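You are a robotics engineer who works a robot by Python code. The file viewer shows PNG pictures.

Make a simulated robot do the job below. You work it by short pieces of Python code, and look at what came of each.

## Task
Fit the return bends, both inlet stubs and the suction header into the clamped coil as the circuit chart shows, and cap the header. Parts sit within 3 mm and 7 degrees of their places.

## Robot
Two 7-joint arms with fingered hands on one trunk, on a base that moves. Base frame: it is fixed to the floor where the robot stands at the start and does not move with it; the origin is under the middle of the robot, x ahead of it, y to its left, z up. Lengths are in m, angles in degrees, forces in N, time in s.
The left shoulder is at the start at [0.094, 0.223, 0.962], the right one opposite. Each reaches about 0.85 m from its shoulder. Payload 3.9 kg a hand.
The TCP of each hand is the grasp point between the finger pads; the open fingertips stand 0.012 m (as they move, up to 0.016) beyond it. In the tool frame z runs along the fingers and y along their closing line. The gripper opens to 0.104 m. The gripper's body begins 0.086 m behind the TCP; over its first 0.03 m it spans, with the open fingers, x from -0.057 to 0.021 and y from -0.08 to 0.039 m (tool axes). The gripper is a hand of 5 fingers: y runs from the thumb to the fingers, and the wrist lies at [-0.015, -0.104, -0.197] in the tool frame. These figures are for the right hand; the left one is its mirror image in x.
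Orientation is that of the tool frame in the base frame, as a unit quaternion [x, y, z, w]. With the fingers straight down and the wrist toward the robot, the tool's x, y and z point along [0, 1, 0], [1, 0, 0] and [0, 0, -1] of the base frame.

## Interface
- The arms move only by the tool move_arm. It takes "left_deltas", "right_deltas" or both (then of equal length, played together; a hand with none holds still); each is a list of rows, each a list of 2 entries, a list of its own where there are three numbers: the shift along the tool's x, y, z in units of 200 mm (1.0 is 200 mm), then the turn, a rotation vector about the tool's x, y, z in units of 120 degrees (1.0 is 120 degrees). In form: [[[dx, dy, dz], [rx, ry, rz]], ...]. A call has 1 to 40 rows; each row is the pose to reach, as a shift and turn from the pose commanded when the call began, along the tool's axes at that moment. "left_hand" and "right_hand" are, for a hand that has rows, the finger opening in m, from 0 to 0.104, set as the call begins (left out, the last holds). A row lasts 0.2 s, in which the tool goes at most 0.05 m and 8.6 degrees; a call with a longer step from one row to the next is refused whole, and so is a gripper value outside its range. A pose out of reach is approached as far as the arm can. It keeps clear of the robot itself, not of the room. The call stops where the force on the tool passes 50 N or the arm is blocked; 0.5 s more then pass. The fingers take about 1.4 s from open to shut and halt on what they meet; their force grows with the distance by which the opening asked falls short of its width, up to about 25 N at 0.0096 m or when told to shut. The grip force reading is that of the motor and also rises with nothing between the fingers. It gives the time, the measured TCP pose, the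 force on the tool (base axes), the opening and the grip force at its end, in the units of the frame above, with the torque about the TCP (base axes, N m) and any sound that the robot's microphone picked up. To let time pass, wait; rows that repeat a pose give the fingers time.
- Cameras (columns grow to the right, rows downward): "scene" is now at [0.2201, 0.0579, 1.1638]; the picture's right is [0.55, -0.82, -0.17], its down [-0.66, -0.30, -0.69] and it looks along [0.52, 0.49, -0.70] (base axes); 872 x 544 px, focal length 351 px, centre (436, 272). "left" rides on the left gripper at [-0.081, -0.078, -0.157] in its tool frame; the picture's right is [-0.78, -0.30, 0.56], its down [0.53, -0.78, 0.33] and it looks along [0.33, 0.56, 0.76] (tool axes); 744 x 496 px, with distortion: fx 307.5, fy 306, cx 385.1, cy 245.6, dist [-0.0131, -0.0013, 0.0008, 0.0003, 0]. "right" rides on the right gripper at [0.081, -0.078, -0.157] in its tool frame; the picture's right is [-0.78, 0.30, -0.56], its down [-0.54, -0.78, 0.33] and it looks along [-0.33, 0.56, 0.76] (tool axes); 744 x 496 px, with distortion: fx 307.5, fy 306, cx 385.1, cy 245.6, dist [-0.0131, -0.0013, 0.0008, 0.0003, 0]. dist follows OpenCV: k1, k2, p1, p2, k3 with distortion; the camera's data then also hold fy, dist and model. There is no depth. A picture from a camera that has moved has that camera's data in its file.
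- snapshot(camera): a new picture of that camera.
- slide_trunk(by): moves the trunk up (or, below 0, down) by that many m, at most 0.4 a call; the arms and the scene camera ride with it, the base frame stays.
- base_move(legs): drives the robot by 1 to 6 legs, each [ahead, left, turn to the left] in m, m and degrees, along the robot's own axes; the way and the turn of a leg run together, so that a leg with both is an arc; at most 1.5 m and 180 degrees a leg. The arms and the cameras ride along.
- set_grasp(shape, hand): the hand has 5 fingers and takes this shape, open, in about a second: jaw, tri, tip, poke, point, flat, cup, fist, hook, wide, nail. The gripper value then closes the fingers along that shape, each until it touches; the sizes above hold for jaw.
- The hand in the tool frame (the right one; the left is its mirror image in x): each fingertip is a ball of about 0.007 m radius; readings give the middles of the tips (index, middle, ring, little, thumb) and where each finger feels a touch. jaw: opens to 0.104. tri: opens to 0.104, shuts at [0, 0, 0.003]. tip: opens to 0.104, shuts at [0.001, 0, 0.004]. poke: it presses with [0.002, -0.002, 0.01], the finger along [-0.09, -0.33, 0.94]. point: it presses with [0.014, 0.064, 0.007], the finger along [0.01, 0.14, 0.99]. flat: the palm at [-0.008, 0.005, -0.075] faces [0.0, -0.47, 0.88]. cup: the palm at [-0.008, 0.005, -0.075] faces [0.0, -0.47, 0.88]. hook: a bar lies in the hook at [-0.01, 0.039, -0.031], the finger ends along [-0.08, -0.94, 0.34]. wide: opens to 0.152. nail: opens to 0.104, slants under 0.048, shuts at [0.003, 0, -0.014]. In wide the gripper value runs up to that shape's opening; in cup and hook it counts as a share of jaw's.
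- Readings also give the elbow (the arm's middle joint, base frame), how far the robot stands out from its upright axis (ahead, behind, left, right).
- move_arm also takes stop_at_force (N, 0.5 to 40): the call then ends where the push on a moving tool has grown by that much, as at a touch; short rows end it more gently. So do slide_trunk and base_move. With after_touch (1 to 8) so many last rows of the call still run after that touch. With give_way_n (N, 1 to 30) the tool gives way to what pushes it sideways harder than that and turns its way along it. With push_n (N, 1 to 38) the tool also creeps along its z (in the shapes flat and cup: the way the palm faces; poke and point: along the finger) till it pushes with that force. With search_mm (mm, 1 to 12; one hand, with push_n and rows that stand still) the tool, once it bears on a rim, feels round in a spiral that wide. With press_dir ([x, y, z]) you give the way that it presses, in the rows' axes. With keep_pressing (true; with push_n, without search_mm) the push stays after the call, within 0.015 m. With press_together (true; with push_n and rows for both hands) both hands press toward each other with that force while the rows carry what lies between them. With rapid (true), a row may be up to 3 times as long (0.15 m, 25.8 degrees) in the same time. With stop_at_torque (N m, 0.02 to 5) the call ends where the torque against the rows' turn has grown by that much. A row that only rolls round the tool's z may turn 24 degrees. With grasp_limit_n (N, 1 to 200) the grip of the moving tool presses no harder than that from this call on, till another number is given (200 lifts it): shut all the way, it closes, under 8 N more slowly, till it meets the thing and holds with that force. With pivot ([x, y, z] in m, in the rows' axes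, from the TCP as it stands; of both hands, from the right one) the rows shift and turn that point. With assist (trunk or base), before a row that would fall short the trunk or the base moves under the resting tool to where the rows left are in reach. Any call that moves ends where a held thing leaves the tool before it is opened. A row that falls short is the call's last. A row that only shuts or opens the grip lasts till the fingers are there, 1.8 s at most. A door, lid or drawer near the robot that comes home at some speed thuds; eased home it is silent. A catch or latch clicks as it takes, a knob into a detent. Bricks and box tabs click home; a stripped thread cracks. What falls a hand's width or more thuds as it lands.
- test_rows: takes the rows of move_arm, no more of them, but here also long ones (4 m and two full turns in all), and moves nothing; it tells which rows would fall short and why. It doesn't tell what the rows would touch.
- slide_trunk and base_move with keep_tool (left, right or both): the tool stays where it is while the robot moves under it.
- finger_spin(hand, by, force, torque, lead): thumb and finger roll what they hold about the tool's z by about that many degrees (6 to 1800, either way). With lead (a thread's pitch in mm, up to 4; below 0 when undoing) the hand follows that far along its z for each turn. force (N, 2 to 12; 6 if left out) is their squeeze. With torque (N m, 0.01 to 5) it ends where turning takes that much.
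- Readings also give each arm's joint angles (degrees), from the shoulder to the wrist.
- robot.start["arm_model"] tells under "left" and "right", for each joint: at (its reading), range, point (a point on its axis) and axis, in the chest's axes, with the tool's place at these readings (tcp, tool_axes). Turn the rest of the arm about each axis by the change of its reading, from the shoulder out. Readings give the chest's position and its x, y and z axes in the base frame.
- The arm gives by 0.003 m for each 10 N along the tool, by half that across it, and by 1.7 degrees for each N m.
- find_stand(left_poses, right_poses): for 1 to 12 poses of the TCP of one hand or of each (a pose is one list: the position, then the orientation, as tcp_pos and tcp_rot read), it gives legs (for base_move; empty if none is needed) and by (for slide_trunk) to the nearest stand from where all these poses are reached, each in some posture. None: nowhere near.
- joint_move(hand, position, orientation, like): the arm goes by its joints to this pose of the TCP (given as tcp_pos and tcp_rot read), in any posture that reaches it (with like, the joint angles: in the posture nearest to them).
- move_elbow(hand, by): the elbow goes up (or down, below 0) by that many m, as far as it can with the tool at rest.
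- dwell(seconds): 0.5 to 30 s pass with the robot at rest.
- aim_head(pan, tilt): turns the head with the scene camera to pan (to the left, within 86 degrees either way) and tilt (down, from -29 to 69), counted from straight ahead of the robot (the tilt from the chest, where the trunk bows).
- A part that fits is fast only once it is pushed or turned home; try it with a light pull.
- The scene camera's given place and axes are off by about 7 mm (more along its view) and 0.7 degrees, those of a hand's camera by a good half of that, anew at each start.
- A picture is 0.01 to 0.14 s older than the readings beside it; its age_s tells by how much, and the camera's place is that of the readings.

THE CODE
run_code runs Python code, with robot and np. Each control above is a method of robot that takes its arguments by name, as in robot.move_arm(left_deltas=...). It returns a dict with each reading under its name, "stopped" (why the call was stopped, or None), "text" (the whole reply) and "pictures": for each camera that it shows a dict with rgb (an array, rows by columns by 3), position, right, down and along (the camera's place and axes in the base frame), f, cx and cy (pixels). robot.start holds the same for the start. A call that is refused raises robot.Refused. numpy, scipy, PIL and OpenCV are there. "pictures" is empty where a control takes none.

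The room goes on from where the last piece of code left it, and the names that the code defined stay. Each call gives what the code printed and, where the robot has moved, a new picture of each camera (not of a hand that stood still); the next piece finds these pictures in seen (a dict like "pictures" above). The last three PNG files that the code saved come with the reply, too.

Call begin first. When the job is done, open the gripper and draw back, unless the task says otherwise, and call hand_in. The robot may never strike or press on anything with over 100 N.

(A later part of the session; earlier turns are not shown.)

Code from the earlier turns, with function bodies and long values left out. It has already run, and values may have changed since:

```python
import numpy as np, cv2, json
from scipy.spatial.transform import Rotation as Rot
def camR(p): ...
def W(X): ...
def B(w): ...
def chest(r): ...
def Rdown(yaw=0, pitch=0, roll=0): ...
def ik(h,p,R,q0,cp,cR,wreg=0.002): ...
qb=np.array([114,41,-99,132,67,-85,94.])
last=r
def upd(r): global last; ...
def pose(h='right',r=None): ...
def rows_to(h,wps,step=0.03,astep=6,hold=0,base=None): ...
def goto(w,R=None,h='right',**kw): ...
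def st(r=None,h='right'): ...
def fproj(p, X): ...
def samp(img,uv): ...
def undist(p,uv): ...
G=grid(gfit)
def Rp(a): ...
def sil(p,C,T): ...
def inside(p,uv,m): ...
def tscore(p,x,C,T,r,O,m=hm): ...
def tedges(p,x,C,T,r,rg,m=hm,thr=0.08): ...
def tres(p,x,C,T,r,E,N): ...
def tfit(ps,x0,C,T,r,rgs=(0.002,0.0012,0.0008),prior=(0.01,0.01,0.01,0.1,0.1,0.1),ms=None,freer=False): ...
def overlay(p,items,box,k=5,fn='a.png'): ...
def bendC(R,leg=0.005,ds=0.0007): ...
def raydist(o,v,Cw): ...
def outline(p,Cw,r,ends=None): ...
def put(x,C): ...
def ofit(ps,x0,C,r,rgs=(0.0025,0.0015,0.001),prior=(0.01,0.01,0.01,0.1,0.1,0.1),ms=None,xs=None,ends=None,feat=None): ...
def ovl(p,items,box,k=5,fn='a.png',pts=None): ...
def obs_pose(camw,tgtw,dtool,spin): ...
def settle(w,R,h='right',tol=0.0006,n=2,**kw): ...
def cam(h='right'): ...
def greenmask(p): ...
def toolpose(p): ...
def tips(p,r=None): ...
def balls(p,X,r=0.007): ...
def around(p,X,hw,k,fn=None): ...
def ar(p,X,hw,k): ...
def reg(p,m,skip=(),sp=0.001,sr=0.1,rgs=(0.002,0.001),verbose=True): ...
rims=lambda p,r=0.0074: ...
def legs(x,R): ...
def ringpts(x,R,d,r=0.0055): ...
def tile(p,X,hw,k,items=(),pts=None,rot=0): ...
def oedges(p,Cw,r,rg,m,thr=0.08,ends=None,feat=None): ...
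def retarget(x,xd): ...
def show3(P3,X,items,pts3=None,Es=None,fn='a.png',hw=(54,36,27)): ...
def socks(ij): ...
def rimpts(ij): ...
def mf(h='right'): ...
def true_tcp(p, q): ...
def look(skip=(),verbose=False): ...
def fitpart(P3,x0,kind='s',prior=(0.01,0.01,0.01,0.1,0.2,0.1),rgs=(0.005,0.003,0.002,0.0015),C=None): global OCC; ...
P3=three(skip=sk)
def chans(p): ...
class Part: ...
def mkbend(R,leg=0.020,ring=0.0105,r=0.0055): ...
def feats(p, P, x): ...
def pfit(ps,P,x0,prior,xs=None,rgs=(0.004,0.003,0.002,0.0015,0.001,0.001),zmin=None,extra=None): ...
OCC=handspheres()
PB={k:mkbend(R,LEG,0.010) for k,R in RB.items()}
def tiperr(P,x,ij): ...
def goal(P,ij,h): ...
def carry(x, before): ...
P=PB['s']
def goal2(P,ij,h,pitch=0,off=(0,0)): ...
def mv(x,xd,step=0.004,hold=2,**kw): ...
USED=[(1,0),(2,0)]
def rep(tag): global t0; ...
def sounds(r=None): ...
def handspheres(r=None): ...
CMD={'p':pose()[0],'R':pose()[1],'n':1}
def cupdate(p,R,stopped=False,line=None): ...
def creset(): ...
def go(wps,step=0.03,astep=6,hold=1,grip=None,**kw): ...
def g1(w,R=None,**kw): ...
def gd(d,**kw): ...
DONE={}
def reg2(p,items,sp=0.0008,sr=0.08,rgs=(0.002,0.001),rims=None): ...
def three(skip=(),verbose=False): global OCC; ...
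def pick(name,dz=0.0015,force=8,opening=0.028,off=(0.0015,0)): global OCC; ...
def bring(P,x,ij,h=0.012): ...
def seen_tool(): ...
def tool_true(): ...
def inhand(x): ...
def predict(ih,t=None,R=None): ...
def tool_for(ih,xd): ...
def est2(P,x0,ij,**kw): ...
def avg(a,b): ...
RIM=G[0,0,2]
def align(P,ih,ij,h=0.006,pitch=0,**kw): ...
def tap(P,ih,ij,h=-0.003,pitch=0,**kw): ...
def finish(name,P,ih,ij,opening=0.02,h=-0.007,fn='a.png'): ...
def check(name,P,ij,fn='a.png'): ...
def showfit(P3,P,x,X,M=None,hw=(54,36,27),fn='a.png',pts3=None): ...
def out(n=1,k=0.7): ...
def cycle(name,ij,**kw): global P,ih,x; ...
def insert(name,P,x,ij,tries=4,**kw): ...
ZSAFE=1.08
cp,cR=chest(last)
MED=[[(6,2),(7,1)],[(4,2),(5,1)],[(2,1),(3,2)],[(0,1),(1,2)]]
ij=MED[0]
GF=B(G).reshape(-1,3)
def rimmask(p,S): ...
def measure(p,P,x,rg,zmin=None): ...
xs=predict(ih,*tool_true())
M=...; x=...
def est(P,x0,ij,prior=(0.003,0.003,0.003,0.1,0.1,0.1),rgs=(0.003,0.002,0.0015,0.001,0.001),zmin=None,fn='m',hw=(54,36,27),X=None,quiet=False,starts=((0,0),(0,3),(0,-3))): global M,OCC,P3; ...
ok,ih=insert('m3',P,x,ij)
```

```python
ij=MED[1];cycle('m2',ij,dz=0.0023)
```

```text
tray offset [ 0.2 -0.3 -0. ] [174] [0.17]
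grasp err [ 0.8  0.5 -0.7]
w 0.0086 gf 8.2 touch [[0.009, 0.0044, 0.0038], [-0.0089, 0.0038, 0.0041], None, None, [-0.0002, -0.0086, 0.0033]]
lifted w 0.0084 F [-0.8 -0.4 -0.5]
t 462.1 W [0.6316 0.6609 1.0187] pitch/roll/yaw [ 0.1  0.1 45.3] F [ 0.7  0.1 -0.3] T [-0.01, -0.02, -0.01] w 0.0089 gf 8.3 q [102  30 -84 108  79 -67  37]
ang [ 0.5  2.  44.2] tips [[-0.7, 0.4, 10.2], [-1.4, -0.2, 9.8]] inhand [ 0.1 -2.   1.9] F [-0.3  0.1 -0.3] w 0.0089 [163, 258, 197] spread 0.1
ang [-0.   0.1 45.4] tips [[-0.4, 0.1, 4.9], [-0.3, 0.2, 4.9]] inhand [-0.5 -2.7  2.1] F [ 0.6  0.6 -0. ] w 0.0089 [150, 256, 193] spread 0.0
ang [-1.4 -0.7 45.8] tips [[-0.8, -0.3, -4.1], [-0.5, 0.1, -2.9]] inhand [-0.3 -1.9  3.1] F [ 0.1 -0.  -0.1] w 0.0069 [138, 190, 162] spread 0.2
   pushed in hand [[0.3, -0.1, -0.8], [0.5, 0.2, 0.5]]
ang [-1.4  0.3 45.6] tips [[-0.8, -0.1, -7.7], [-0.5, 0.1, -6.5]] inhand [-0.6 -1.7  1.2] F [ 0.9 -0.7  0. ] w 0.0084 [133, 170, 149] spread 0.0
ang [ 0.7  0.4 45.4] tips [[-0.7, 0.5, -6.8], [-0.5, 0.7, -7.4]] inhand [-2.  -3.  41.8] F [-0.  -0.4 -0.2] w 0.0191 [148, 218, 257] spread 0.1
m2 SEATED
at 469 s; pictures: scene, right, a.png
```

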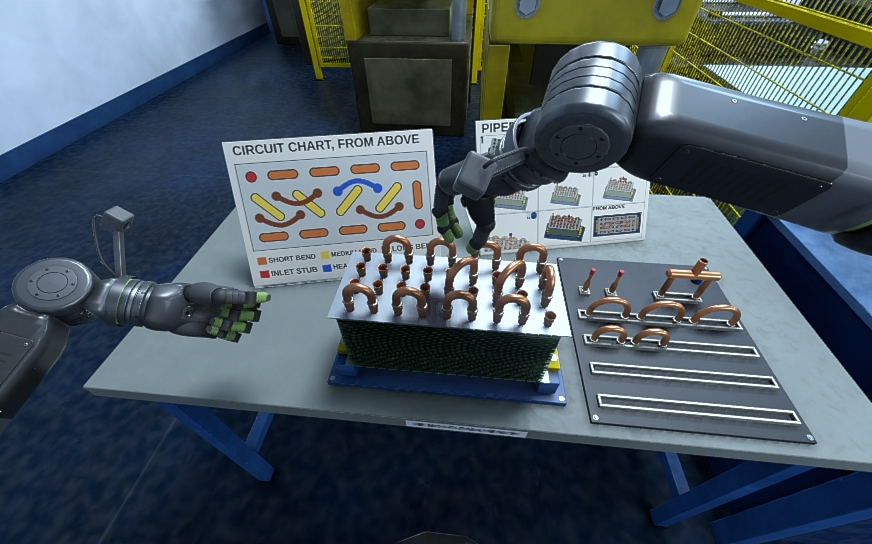

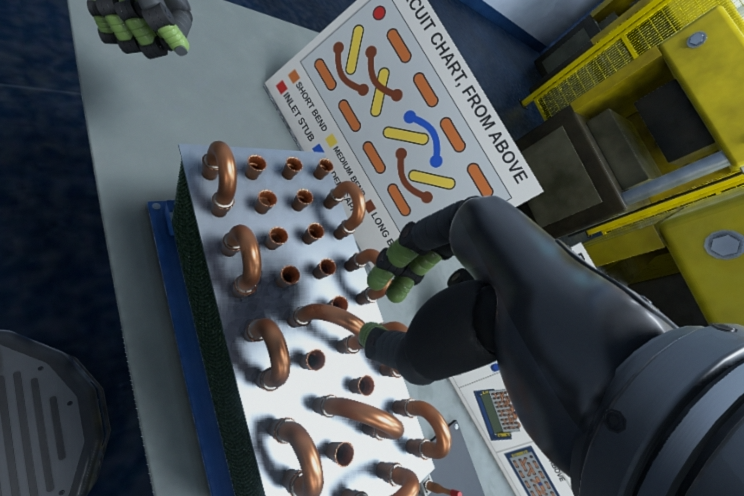

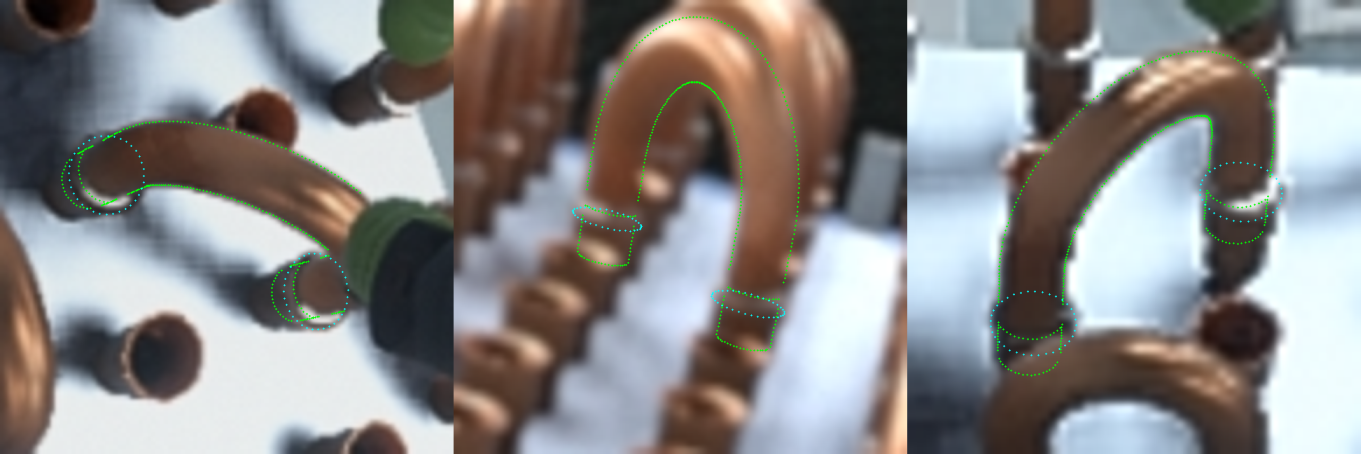

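```python
for ij in MED[2:]:
    xd=goal(PB['m'],ij,0.0)
    for pit in(0,5,-5):
        R=Rdown(np.degrees(xd[5]))@Rot.from_euler('x',pit,degrees=True).as_matrix()
        rows=rows_to('right',[(np.array([0.63,0.55,1.085]),Rdown(0)),(np.r_[xd[:2],1.085],R),(np.r_[xd[:2],1.0],R)],0.04,8)
        print(ij,pit,robot.test_rows(right_deltas=rows)['text'][:400])
ij=MED[2];cycle('m1',ij,dz=0.0023)
```

```text
[(2, 1), (3, 2)] 0 every row is in reach
right fingertips at the last pose, as now bent (base frame): [[0.539, 0.807, 0.996], [0.529, 0.793, 0.996], [0.5, 0.794, 1.055], [0.492, 0.785, 1.062], [0.506, 0.821, 0.997]]
[(2, 1), (3, 2)] 5 every row is in reach
right fingertips at the last pose, as now bent (base frame): [[0.539, 0.807, 0.994], [0.529, 0.794, 0.994], [0.504, 0.791, 1.055], [0.496, 0.782, 1.062], [0.506, 0.821, 0.998]]
[(2, 1), (3, 2)] -5 every row is in reach
right fingertips at the last pose, as now bent (base frame): [[0.54, 0.807, 0.997], [0.53, 0.793, 0.997], [0.496, 0.797, 1.054], [0.487, 0.788, 1.061], [0.506, 0.821, 0.995]]
[(0, 1), (1, 2)] 0 every row is in reach
right fingertips at the last pose, as now bent (base frame): [[0.529, 0.876, 0.996], [0.519, 0.863, 0.996], [0.49, 0.863, 1.055], [0.482, 0.854, 1.062], [0.496, 0.89, 0.997]]
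[(0, 1), (1, 2)] 5 every row is in reach
right fingertips at the last pose, as now bent (base frame): [[0.529, 0.877, 0.994], [0.519, 0.863, 0.994], [0.494, 0.861, 1.055], [0.486, 0.851, 1.062], [0.496, 0.89, 0.998]]
[(0, 1), (1, 2)] -5 right hand would fall short: row 13 (row 13: the arm would meet the robot's body; short by 0.009 m and 2.0 degrees; another posture of the arm reaches the last pose; with assist the robot looks for a place from which the rows are in reach)
right fingertips at the last pose, as now bent (base frame): [[0.53, 0.876, 0.997], [0.52, 0.863, 0.997], [0.486, 0.866, 1.054], [0.477, 0.858, 1.061], [0.496, 
tray offset [-1.1 -0.9 -0. ] [177] [0.19]
grasp err [ 0.6 -0.3  0.5]
w 0.0047 gf 8.6 touch [[0.009, 0.003, 0.0051], [-0.0078, 0.0035, 0.005], None, None, [-0.0005, -0.0081, 0.0044]]
lifted w 0.0046 F [ 0.7 -0.6 -0.5]
t 486.1 W [0.6302 0.7263 1.0234] pitch/roll/yaw [  0.3  -0.  -44.8] F [-0.1  0.3 -0.2] T [0.01, -0.04, 0.03] w 0.0056 gf 8.3 q [ 118   -6 -100   82   86 -105  128]
ang [ -1.    1.1 -45.9] tips [[-2.5, -0.4, 12.9], [-3.2, 0.3, 13.8]] inhand [-0.2 -3.2  3.3] F [-0.1  0.1 -0.3] w 0.0056 [161, 272, 215] spread 0.0
ang [  0.5   0.3 -43.5] tips [[-1.7, -0.3, 6.3], [-0.9, -1.1, 5.8]] inhand [-1.2 -1.9  2.7] F [-0.2  0.7 -0.4] w 0.0055 [150, 236, 219] spread 0.0
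ang [  1.4   1.1 -44.1] tips [[-0.8, 0.7, -2.7], [-0.4, 0.3, -4.0]] inhand [-0.6 -1.   3.5] F [-0.   0.6  0.2] w 0.0055 [131, 198, 146] spread 0.0
   pushed in hand [[0.1, 1.2, 0.6], [0.4, 0.9, -0.5]]
ang [ -0.4   0.7 -44.1] tips [[-0.9, 0.4, -7.1], [-0.5, -0.0, -6.8]] inhand [-0.1 -3.1  1.4] F [-0.1  1.   1.2] w 0.0067 [131, 171, 137] spread 0.0
ang [ -0.2   0.2 -44.2] tips [[-0.5, 0.1, -7.3], [-0.1, -0.2, -7.2]] inhand [ 0.5 -2.1 41.5] F [ 0.4 -0.4  0.3] w 0.0205 [145, 208, 220] spread 0.0
m1 SEATED
at 493 s; pictures: scene, right, a.png
```

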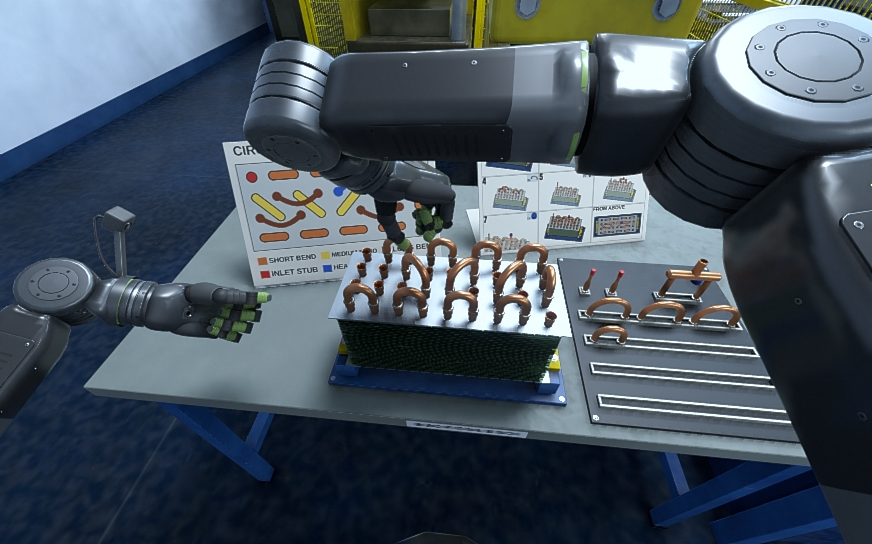

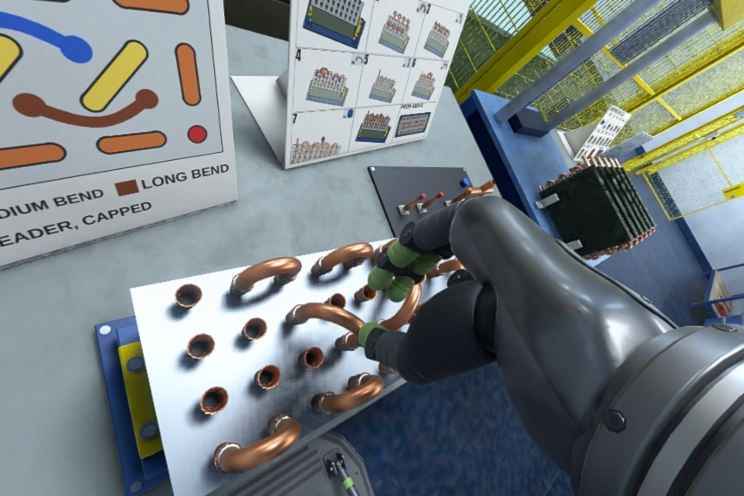

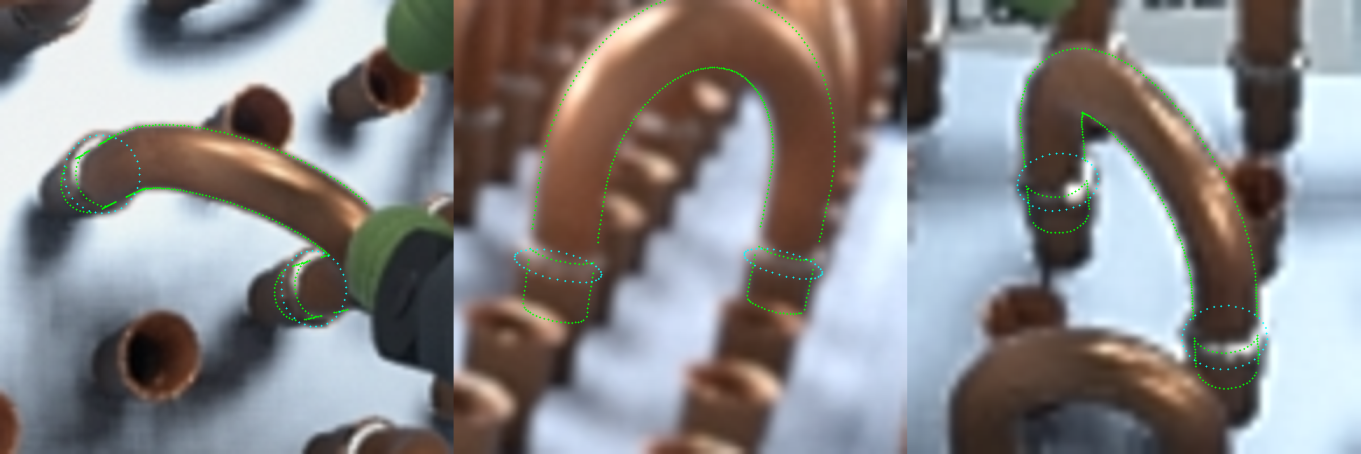

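```python
c=W(CMD['p']);go([(np.r_[c[:2],ZSAFE],CMD['R']),(np.array([0.64,0.55,ZSAFE]),Rdown(0))],step=0.04,astep=8)
r=upd(robot.base_move(legs=[[0,0.06,0]],keep_tool='left'));print(r['stopped'],r['robot x, y, heading']);st();st(h='left');creset()
for k in range(3):
    gd((0,-0.004,0),hold=2);P3=three(USED);print([None if p.get('regd') is None else (p['regd']*1000).round(1) for p in P3])
xd=goal(PB['m'],MED[3],0.0)
for pit in(0,-8):
    R=Rdown(np.degrees(xd[5]))@Rot.from_euler('x',pit,degrees=True).as_matrix()
    print(robot.test_rows(right_deltas=rows_to('right',[(np.r_[xd[:2],1.085],R),(np.r_[xd[:2],1.0],R)],0.04,8))['text'][:150])
```

```text
None [0.0618, 0.7288, 8.7]
t 497.3 W [0.6383 0.6097 1.0822] pitch/roll/yaw [-0.1  0.2 -0. ] F [-0.1  0.6  0.4] T [-0.02, 0.01, 0.01] w 0.0206 gf 0.0 q [122  38 -96 114  78 -83  77]
t 497.3 W [0.5445 0.9276 0.9577] pitch/roll/yaw [-91.8 -42.5  78.7] F [-0.3  0.1  0.2] T [-0.04, 0.01, -0.01] w 0.0001 gf 0.0 q [  7  55   2 111 113 -71  70]
[array([0.7, 0. , 1. ]), array([ 0.8, -0.2,  0. ]), array([ 0.3,  0.4, -0.7])]
[array([ 0.7,  0.4, -0.4]), array([ 0.8, -0.2,  0. ]), array([ 0.4,  0.3, -0.8])]
[array([ 0.9, -0.4, -0.3]), array([ 0.8, -0.1,  0. ]), array([ 0.4,  0.4, -0.7])]
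every row is in reach
right fingertips at the last pose, as now bent (base frame): [[0.529, 0.877, 0.996], [0.519, 0.864, 0.996], [0.49, 0.865, 1.056]
every row is in reach
right fingertips at the last pose, as now bent (base frame): [[0.529, 0.877, 0.999], [0.52, 0.864, 0.999], [0.484, 0.869, 1.055]
at 500 s; pictures: scene, right
```

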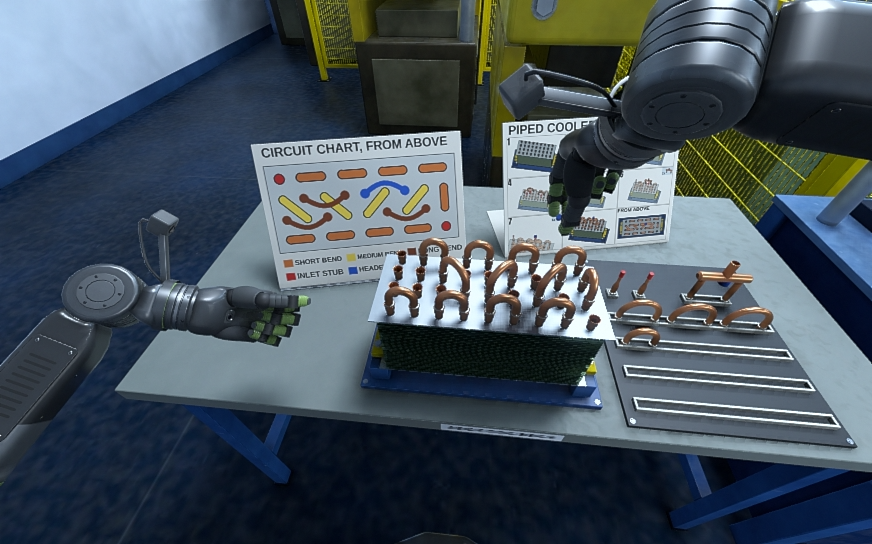

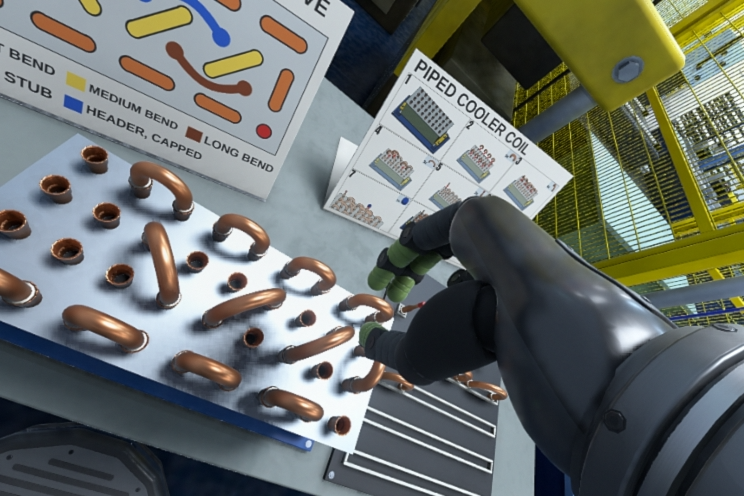

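```python
ij=MED[3];cycle('m0',ij,dz=0.002)
```

```text
tray offset [-1.1  0.8 -0. ] [173] [0.27]
grasp err [ 0.5  0.1 -0.3]
w 0.0073 gf 7.9 touch [[0.0091, 0.0035, 0.0039], [-0.0091, 0.0038, 0.0035], None, None, [0.0004, -0.0083, 0.0027]]
lifted w 0.0057 F [0.3 0.1 0. ]
t 518.6 W [0.6318 0.7988 1.0202] pitch/roll/yaw [  0.1   0.1 -44.8] F [0.8 0.2 0.1] T [-0.01, -0.02, -0.04] w 0.0058 gf 8.0 q [ 116   -8 -100   79   85 -105  127]
ang [  1.2   1.4 -44.3] tips [[0.2, 2.9, 12.6], [0.5, 2.6, 11.5]] inhand [-0.7 -2.3  1.4] F [-0.2 -0.1 -0.1] w 0.0058 [153, 211, 208] spread 0.1
ang [ -0.3   0.3 -45.3] tips [[-0.6, 0.4, 4.5], [-0.9, 0.7, 4.7]] inhand [ 0.1 -3.4  1.4] F [ 0.1 -0.2 -0.2] w 0.0058 [146, 195, 216] spread 0.1
ang [  0.9   0.4 -44.9] tips [[-0.3, 0.1, -3.4], [-0.4, 0.2, -4.1]] inhand [-0.3 -2.4  1.5] F [ 0.4  0.7 -0.5] w 0.0058 [135, 171, 154] spread 0.0
   pushed in hand [[0.3, 0.6, 0.3], [0.4, 0.6, -0.5]]
ang [  0.2   0.9 -44.7] tips [[-0.7, 0.4, -6.6], [-0.6, 0.4, -6.8]] inhand [-1.1 -2.8  1.2] F [0.3 1.6 0.8] w 0.0059 [127, 153, 146] spread 0.0
ang [ -0.2   1.  -45.1] tips [[-0.4, 0.1, -7.5], [-0.6, 0.3, -7.3]] inhand [ 1.8 -2.9 40.4] F [-0.   0.3  0.6] w 0.0179 [155, 200, 220] spread 0.0
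m0 SEATED
at 525 s; pictures: scene, right, a.png
```

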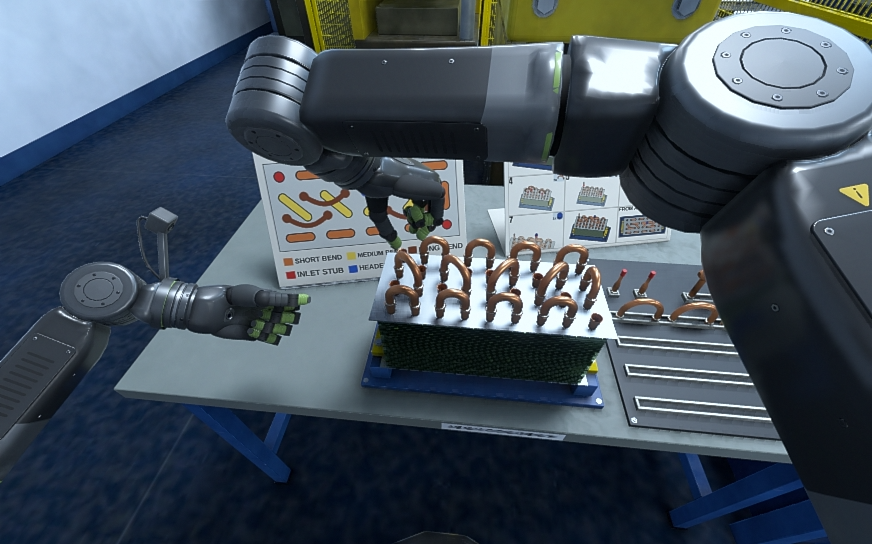

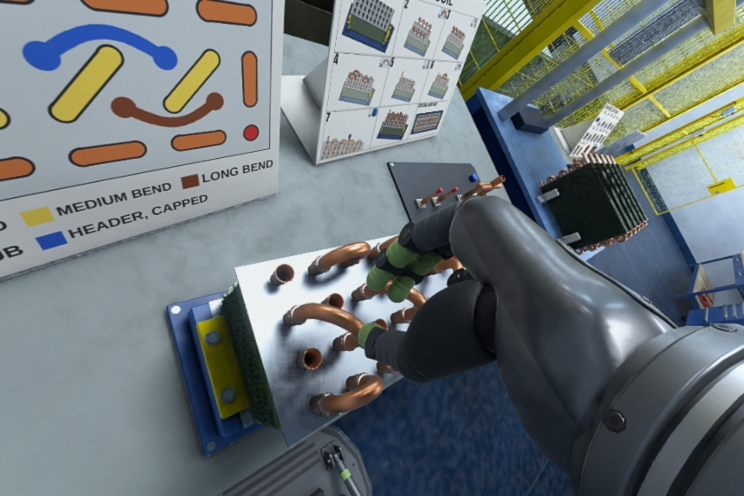

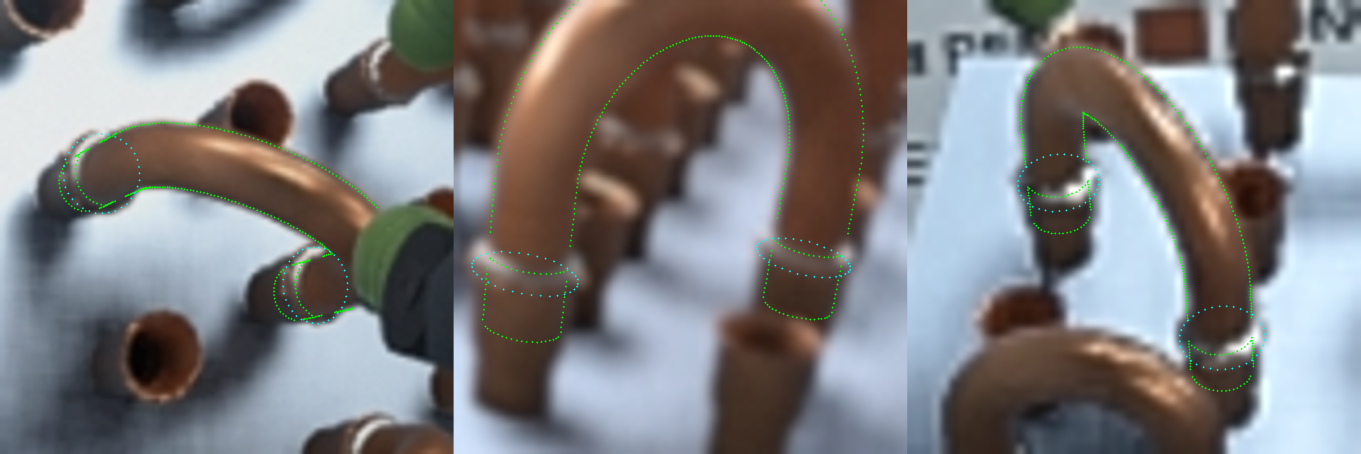

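```python
c=W(CMD['p']);go([(np.r_[c[:2],ZSAFE],CMD['R']),(np.array([0.64,0.58,ZSAFE]),Rdown(0))],step=0.04,astep=8)
pL2,RL2=obs_pose(np.array([0.60,1.06,1.13]),(0.63,0.70,0.99),(-0.06,0.42,1),-45);print(W(pL2))
goto(W(pL2),RL2,h='left',hold=2);st(h='left')
def instspheres(excl=()):
    S=[np.c_[put(x_,P_.C[::3]),P_.r[::3]] for P_,x_,ij_ in DONE.values() if not set(ij_)&set(excl)]
    return np.vstack(S)
def est(P,x0,ij,prior=(0.003,0.003,0.003,0.1,0.1,0.1),rgs=(0.003,0.002,0.0015,0.001,0.001),zmin=None,fn='m',hw=None,X=None,quiet=False,starts=((0,0),(0,3),(0,-3))):
    global OCC,P3,M
    P3=three(skip=list(ij)+list(USED));I_=instspheres(ij);OCC=np.vstack([handspheres(),I_]);res=[]
    for dr,dp in starts:
        xs=x0.copy();xs[3:5]+=np.radians([dr,dp]);res.append(pfit(P3,P,x0,prior,xs=xs,rgs=rgs,zmin=zmin))
    x,info,M=max(res,key=lambda a:a[1]['good'])
    spread=max(abs(W(put(r_[0],P.tips))-W(put(x,P.tips))).max() for r_ in res)*1000
    if not quiet: print('ang',np.degrees(x[3:]).round(1),'tips',tiperr(P,x,ij).tolist(),'inhand',(pose()[1].T@(B(x[:3])-pose()[0])*1000).round(1),'F',mf(),'w',last['right_gripper_width'],info['n'],'spread',round(spread,1))
    showfit(P3,P,x,put(x,P.tips).mean(0)+(0,0,HWZ[1]) if X is None else X,None,hw or HWZ[0],fn,rimpts(ij))
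    return x
HWZ=((81,46,40),0.022)
LONG=[[(1,1),(3,1)],[(0,2),(2,2)],[(5,2),(7,2)]]
I_=instspheres()
for ij in LONG:
    for off in(-0.008,-0.005,0,0.005,0.008):
        res=[]
        for h in(-0.0073,-0.0055):
            a=goal(PB['l'],ij,h)[:3]+(0,off,0.0023-0.0036)
            tipsW=np.array([a+(s_*y,xx,0) for y in(0.011,0.014,0.018) for s_,xx in((1,0.0085),(1,-0.0085),(-1,0))])
            res.append(round(1000*(np.linalg.norm(B(tipsW)[:,None]-I_[None,:,:3],axis=2)-I_[:,3]-0.007).min(),1))
        print(ij,off,res)
```

```text
[0.5551 0.9231 1.0015]
t 529.1 W [0.5559 0.9213 1.0028] pitch/roll/yaw [-82.2 -39.6  71.8] F [ 0.3 -0.1  0. ] T [0.0, 0.02, 0.0] w 0.0001 gf 0.0 q [ 20  60  -5 114 111 -75  82]
[(1, 1), (3, 1)] -0.008 [np.float64(-1.4), np.float64(0.2)]
[(1, 1), (3, 1)] -0.005 [np.float64(-0.2), np.float64(1.4)]
[(1, 1), (3, 1)] 0 [np.float64(2.7), np.float64(4.1)]
[(1, 1), (3, 1)] 0.005 [np.float64(6.1), np.float64(7.3)]
[(1, 1), (3, 1)] 0.008 [np.float64(8.3), np.float64(9.5)]
[(0, 2), (2, 2)] -0.008 [np.float64(2.4), np.float64(3.8)]
[(0, 2), (2, 2)] -0.005 [np.float64(0.6), np.float64(2.1)]
[(0, 2), (2, 2)] 0 [np.float64(-1.7), np.float64(-0.0)]
[(0, 2), (2, 2)] 0.005 [np.float64(-3.1), np.float64(-1.3)]
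[(0, 2), (2, 2)] 0.008 [np.float64(-3.4), np.float64(-1.6)]
[(5, 2), (7, 2)] -0.008 [np.float64(-3.5), np.float64(-1.7)]
[(5, 2), (7, 2)] -0.005 [np.float64(-3.1), np.float64(-1.3)]
[(5, 2), (7, 2)] 0 [np.float64(-1.7), np.float64(-0.0)]
[(5, 2), (7, 2)] 0.005 [np.float64(0.6), np.float64(2.1)]
[(5, 2), (7, 2)] 0.008 [np.float64(2.3), np.float64(3.7)]
at 529 s; pictures: scene, right, left
```

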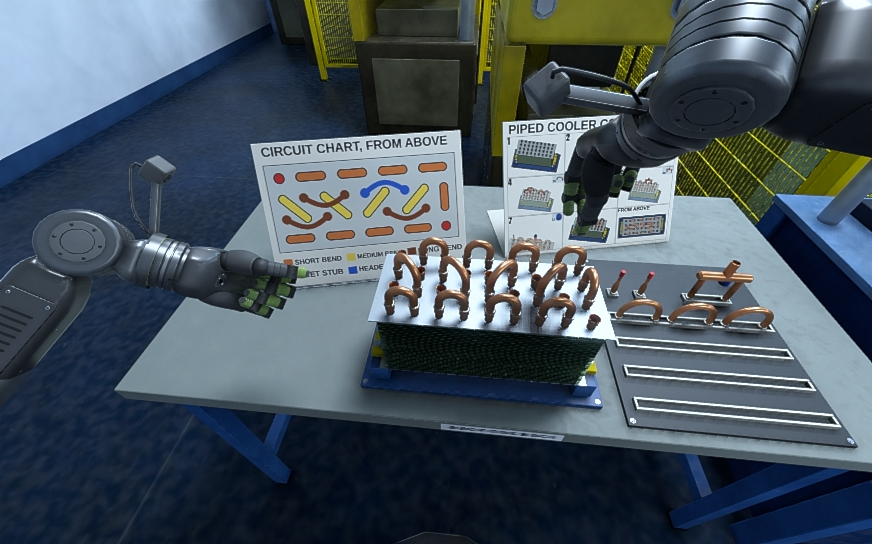

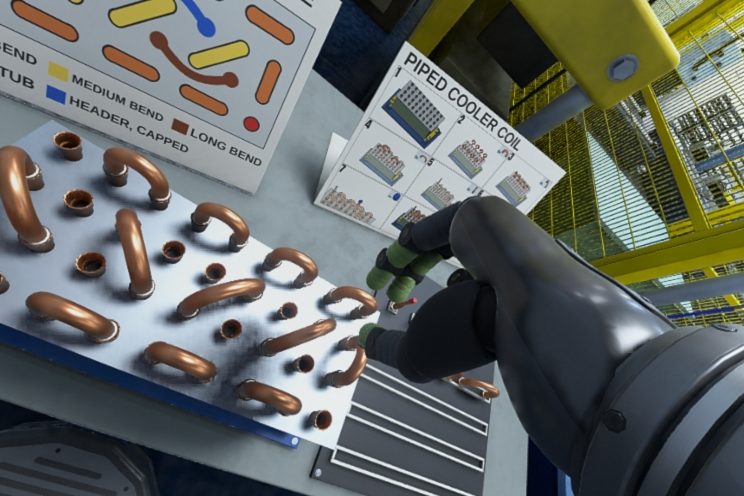

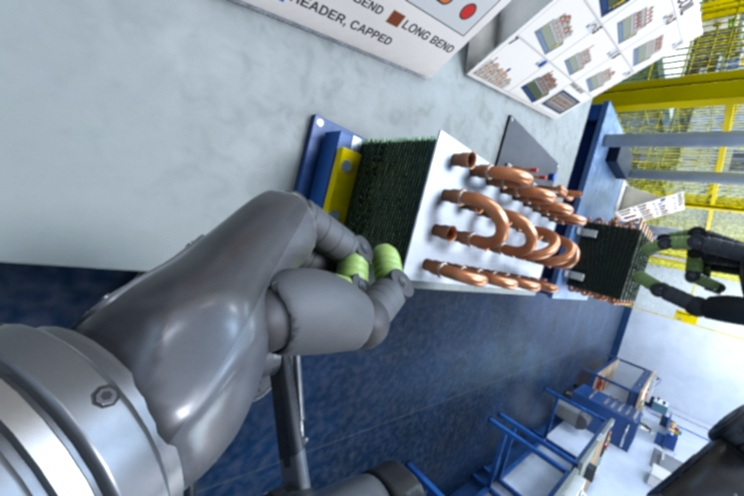

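```python
ZSAFE=1.09
ij=LONG[0];P=PB['l'];x=pick('l0',dz=0.0025,off=(0.0015,0.001))
assert last.get('right_touch')
x=bring(P,x,ij);st();x=est2(P,x,ij);out(1,1.0)
```

```text
tray offset [-1.9 -0.8 -0. ] [228] [0.19]
grasp err [ 0.6 -0.1  0.5]
w 0.0042 gf 8.3 touch [[0.0084, 0.0054, 0.005], [-0.0095, 0.0063, 0.0054], None, None, [0.0002, -0.0057, 0.0032]]
lifted w 0.0042 F [-0.5  0.2 -0.2]
t 547.3 W [0.6504 0.7471 1.0325] pitch/roll/yaw [-0.   0.   0.2] F [-0.4  0.6 -0.2] T [0.0, 0.03, -0.02] w 0.0039 gf 7.7 q [112  15 -96 101  70 -84  89]
ang [-0.3  1.2  2.9] tips [[-0.1, -0.8, 11.8], [3.2, -0.7, 12.1]] inhand [-1.3 -0.8  3.5] F [-0.   0.1 -0. ] w 0.0039 [199, 96, 333] spread 0.1
at 547 s; pictures: scene, right, a.png
```

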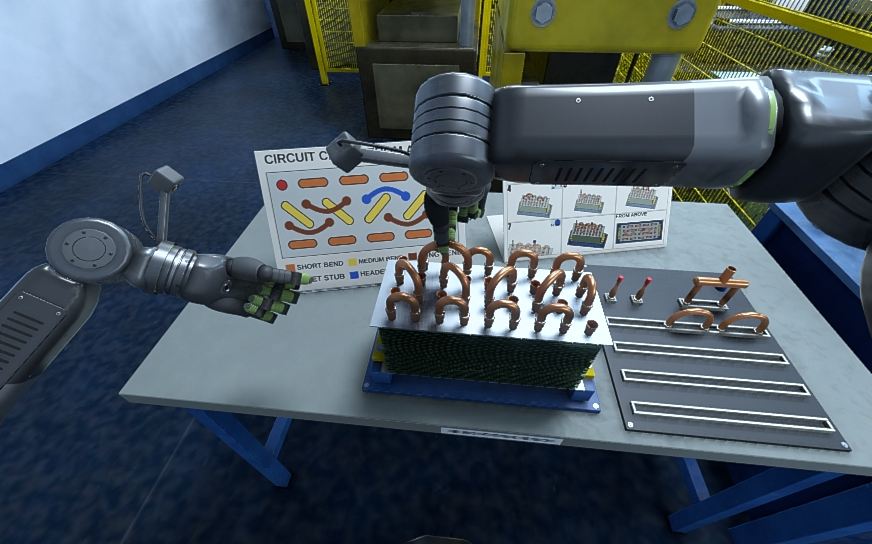

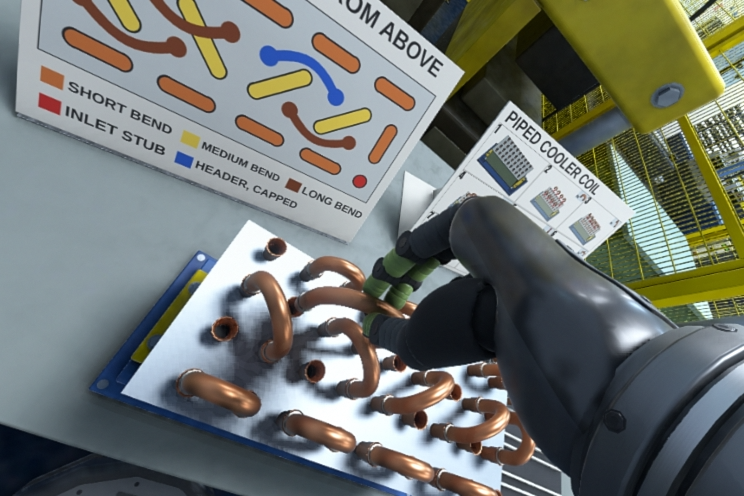

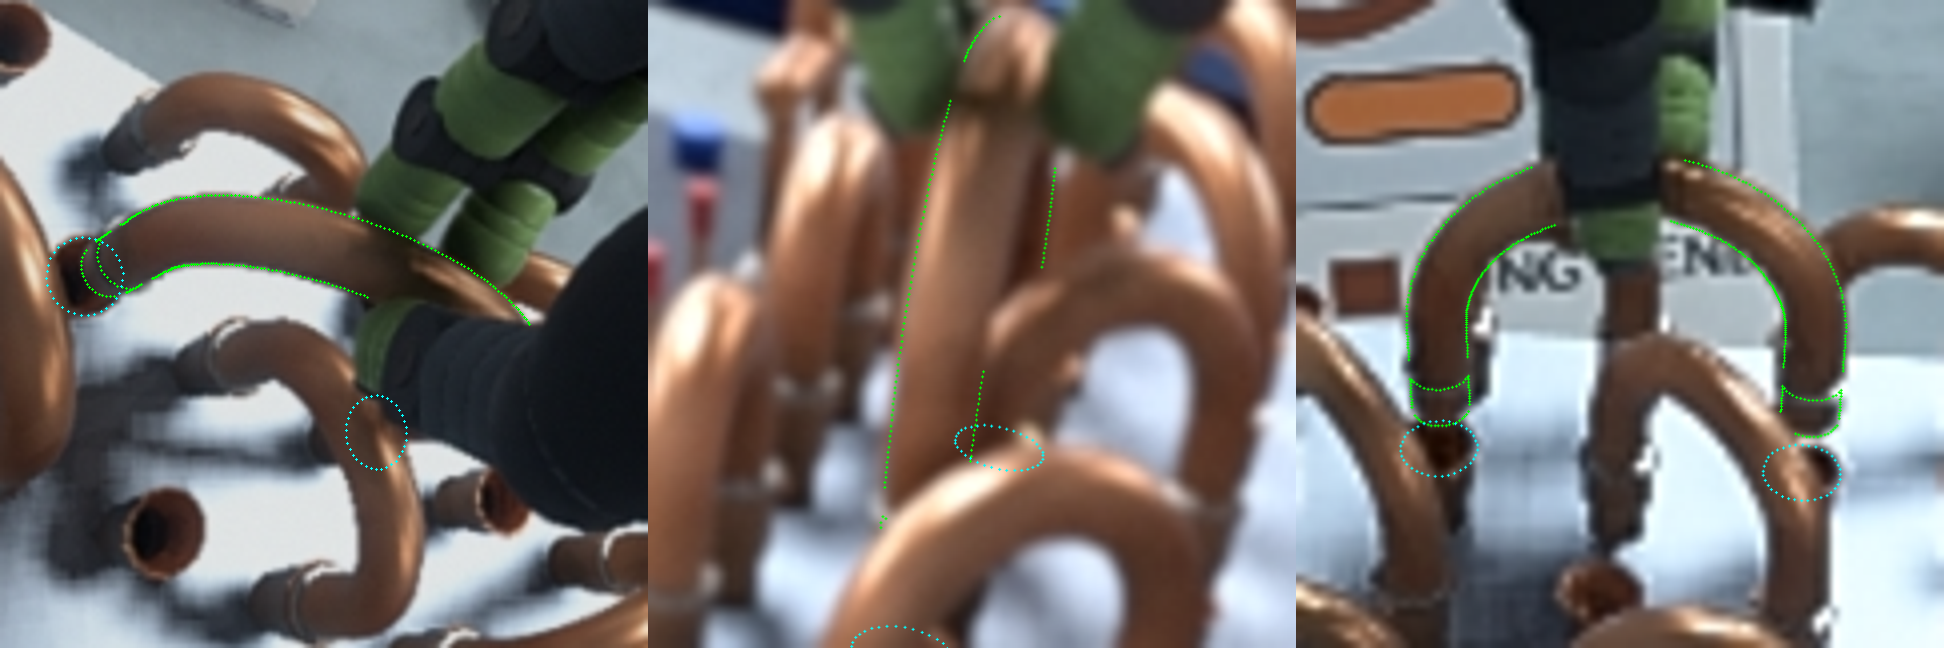

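```python
ok,ih=insert('l0',P,x,ij,h=-0.0063);out(1 if ok else 3,0.7 if ok else 0.9)
```

```text
ang [-0.3  1.2  2.9] tips [[-0.1, -0.8, 11.7], [3.2, -0.7, 12.1]] inhand [-1.3 -0.8  3.6] F [-0.   0.1 -0. ] w 0.0039 [198, 94, 333] spread 0.1
ang [-2.   1.2 -0.8] tips [[-0.9, -0.9, 6.3], [-2.1, -0.9, 8.7]] inhand [-1.2 -1.   3.2] F [ 0.3 -0.2 -0.7] w 0.0039 [200, 107, 301] spread 0.9
ang [-1.1  1.4 -0. ] tips [[-0.9, -0.7, 5.2], [-1.2, -0.7, 6.5]] inhand [ 1.5 -0.3  2.8] F [-0.2  0.2 -0.2] w 0.004 [203, 104, 290] spread 0.7
ang [1.7 0.6 0.5] tips [[0.2, 0.2, -2.5], [0.5, 0.2, -4.6]] inhand [-0.3 -1.   2.9] F [0.  0.1 0.4] w 0.0043 [193, 100, 244] spread 0.1
   pushed in hand [[-0.1, 0.3, 0.2], [0.6, 0.3, -2.1]]
ang [2.4 0.8 0.2] tips [[-0.6, 0.2, -4.5], [-0.7, 0.3, -7.4]] inhand [-1.9 -0.4  3.5] F [0.7 0.5 0.5] w 0.0043 [175, 93, 245] spread 0.7
ang [ 0.5 -0.2  1.1] tips [[-0.1, -0.0, -7.3], [1.0, -0.0, -7.8]] inhand [-2.9 -2.1 43.8] F [-0.2  0.   0.1] w 0.0209 [159, 82, 280] spread 0.6
l0 SEATED
at 555 s; pictures: scene, right, a.png
```

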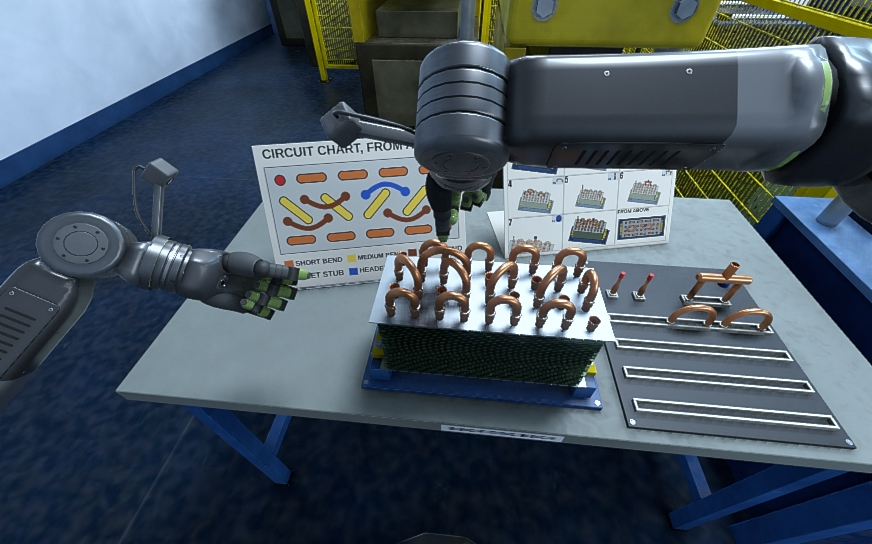

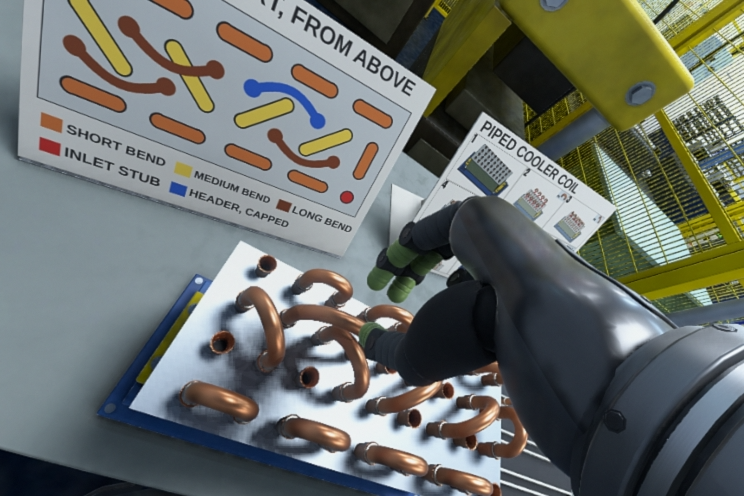

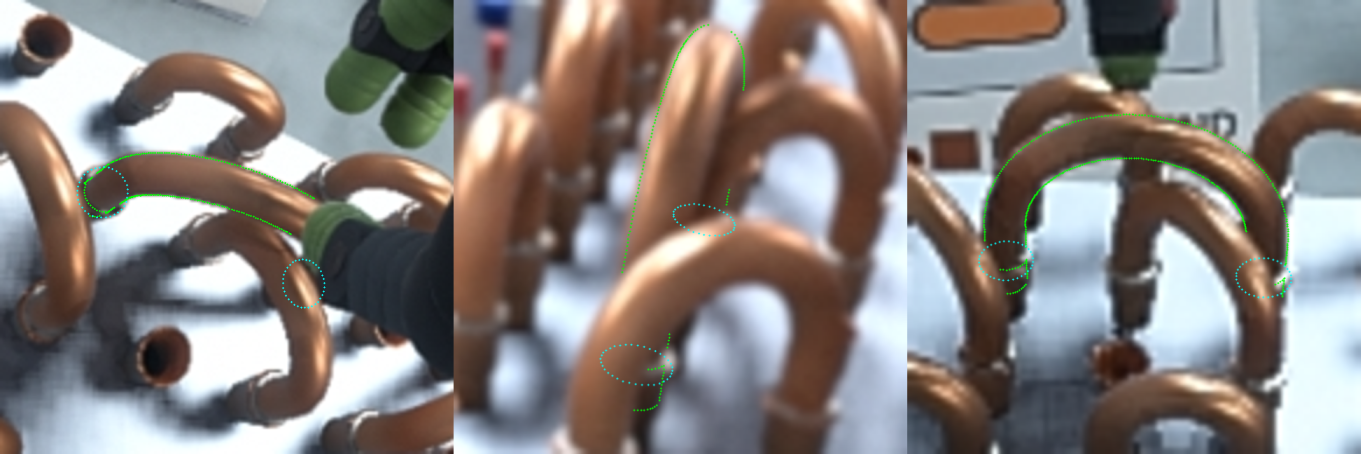

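```python
ij=LONG[1];P=PB['l'];x=pick('l1',dz=0.0018,off=(0.0015,-0.005))
assert last.get('right_touch')
x=bring(P,x,ij);st()
ok,ih=insert('l1',P,x,ij,h=-0.0058);out(1 if ok else 3,0.7 if ok else 0.9)
```

```text
tray offset [ 1.1 -1.3 -0. ] [239] [0.17]
grasp err [1.1 0.1 0.7]
w 0.0059 gf 8.4 touch [[0.009, 0.004, 0.0041], [-0.0085, 0.0036, 0.0043], None, None, [0.0001, -0.0082, 0.0041]]
lifted w 0.0058 F [0.5 0.2 0.2]
t 574.8 W [0.6139 0.7758 1.0312] pitch/roll/yaw [ 0.1 -0.1  0.2] F [ 0.3  0.6 -0.5] T [-0.03, 0.02, 0.02] w 0.004 gf 8.3 q [114  10 -96 104  72 -86  96]
ang [ 0.4  1.5 -0.4] tips [[-1.6, 1.2, 11.6], [-2.4, 1.2, 11.0]] inhand [ 6.1 -2.7  2.9] F [-0.2 -0.2 -0.2] w 0.004 [189, 211, 302] spread 0.0
ang [0.5 0.1 0.3] tips [[-0.8, 0.4, 5.9], [-0.8, 0.4, 5.3]] inhand [ 5.9 -2.6  2.9] F [-0.  -0.1 -0.4] w 0.004 [196, 196, 322] spread 0.1
ang [-0.9 -0.2  0.4] tips [[-0.4, 0.4, -3.3], [-0.2, 0.4, -2.2]] inhand [ 5.7 -1.5  2.3] F [ 0.1  0.1 -0.9] w 0.0038 [183, 170, 302] spread 0.0
   pushed in hand [[0.4, -0.9, -1.0], [0.5, -0.8, 0.4]]
ang [-1.8  0.1  0.1] tips [[-0.4, -0.2, -6.1], [-0.6, -0.2, -3.9]] inhand [ 7.1 -2.9  2.9] F [-0.3 -0.5 -0.1] w 0.0038 [183, 171, 276] spread 0.0
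NOT RELEASED
at 578 s; pictures: scene, right, a.png
```

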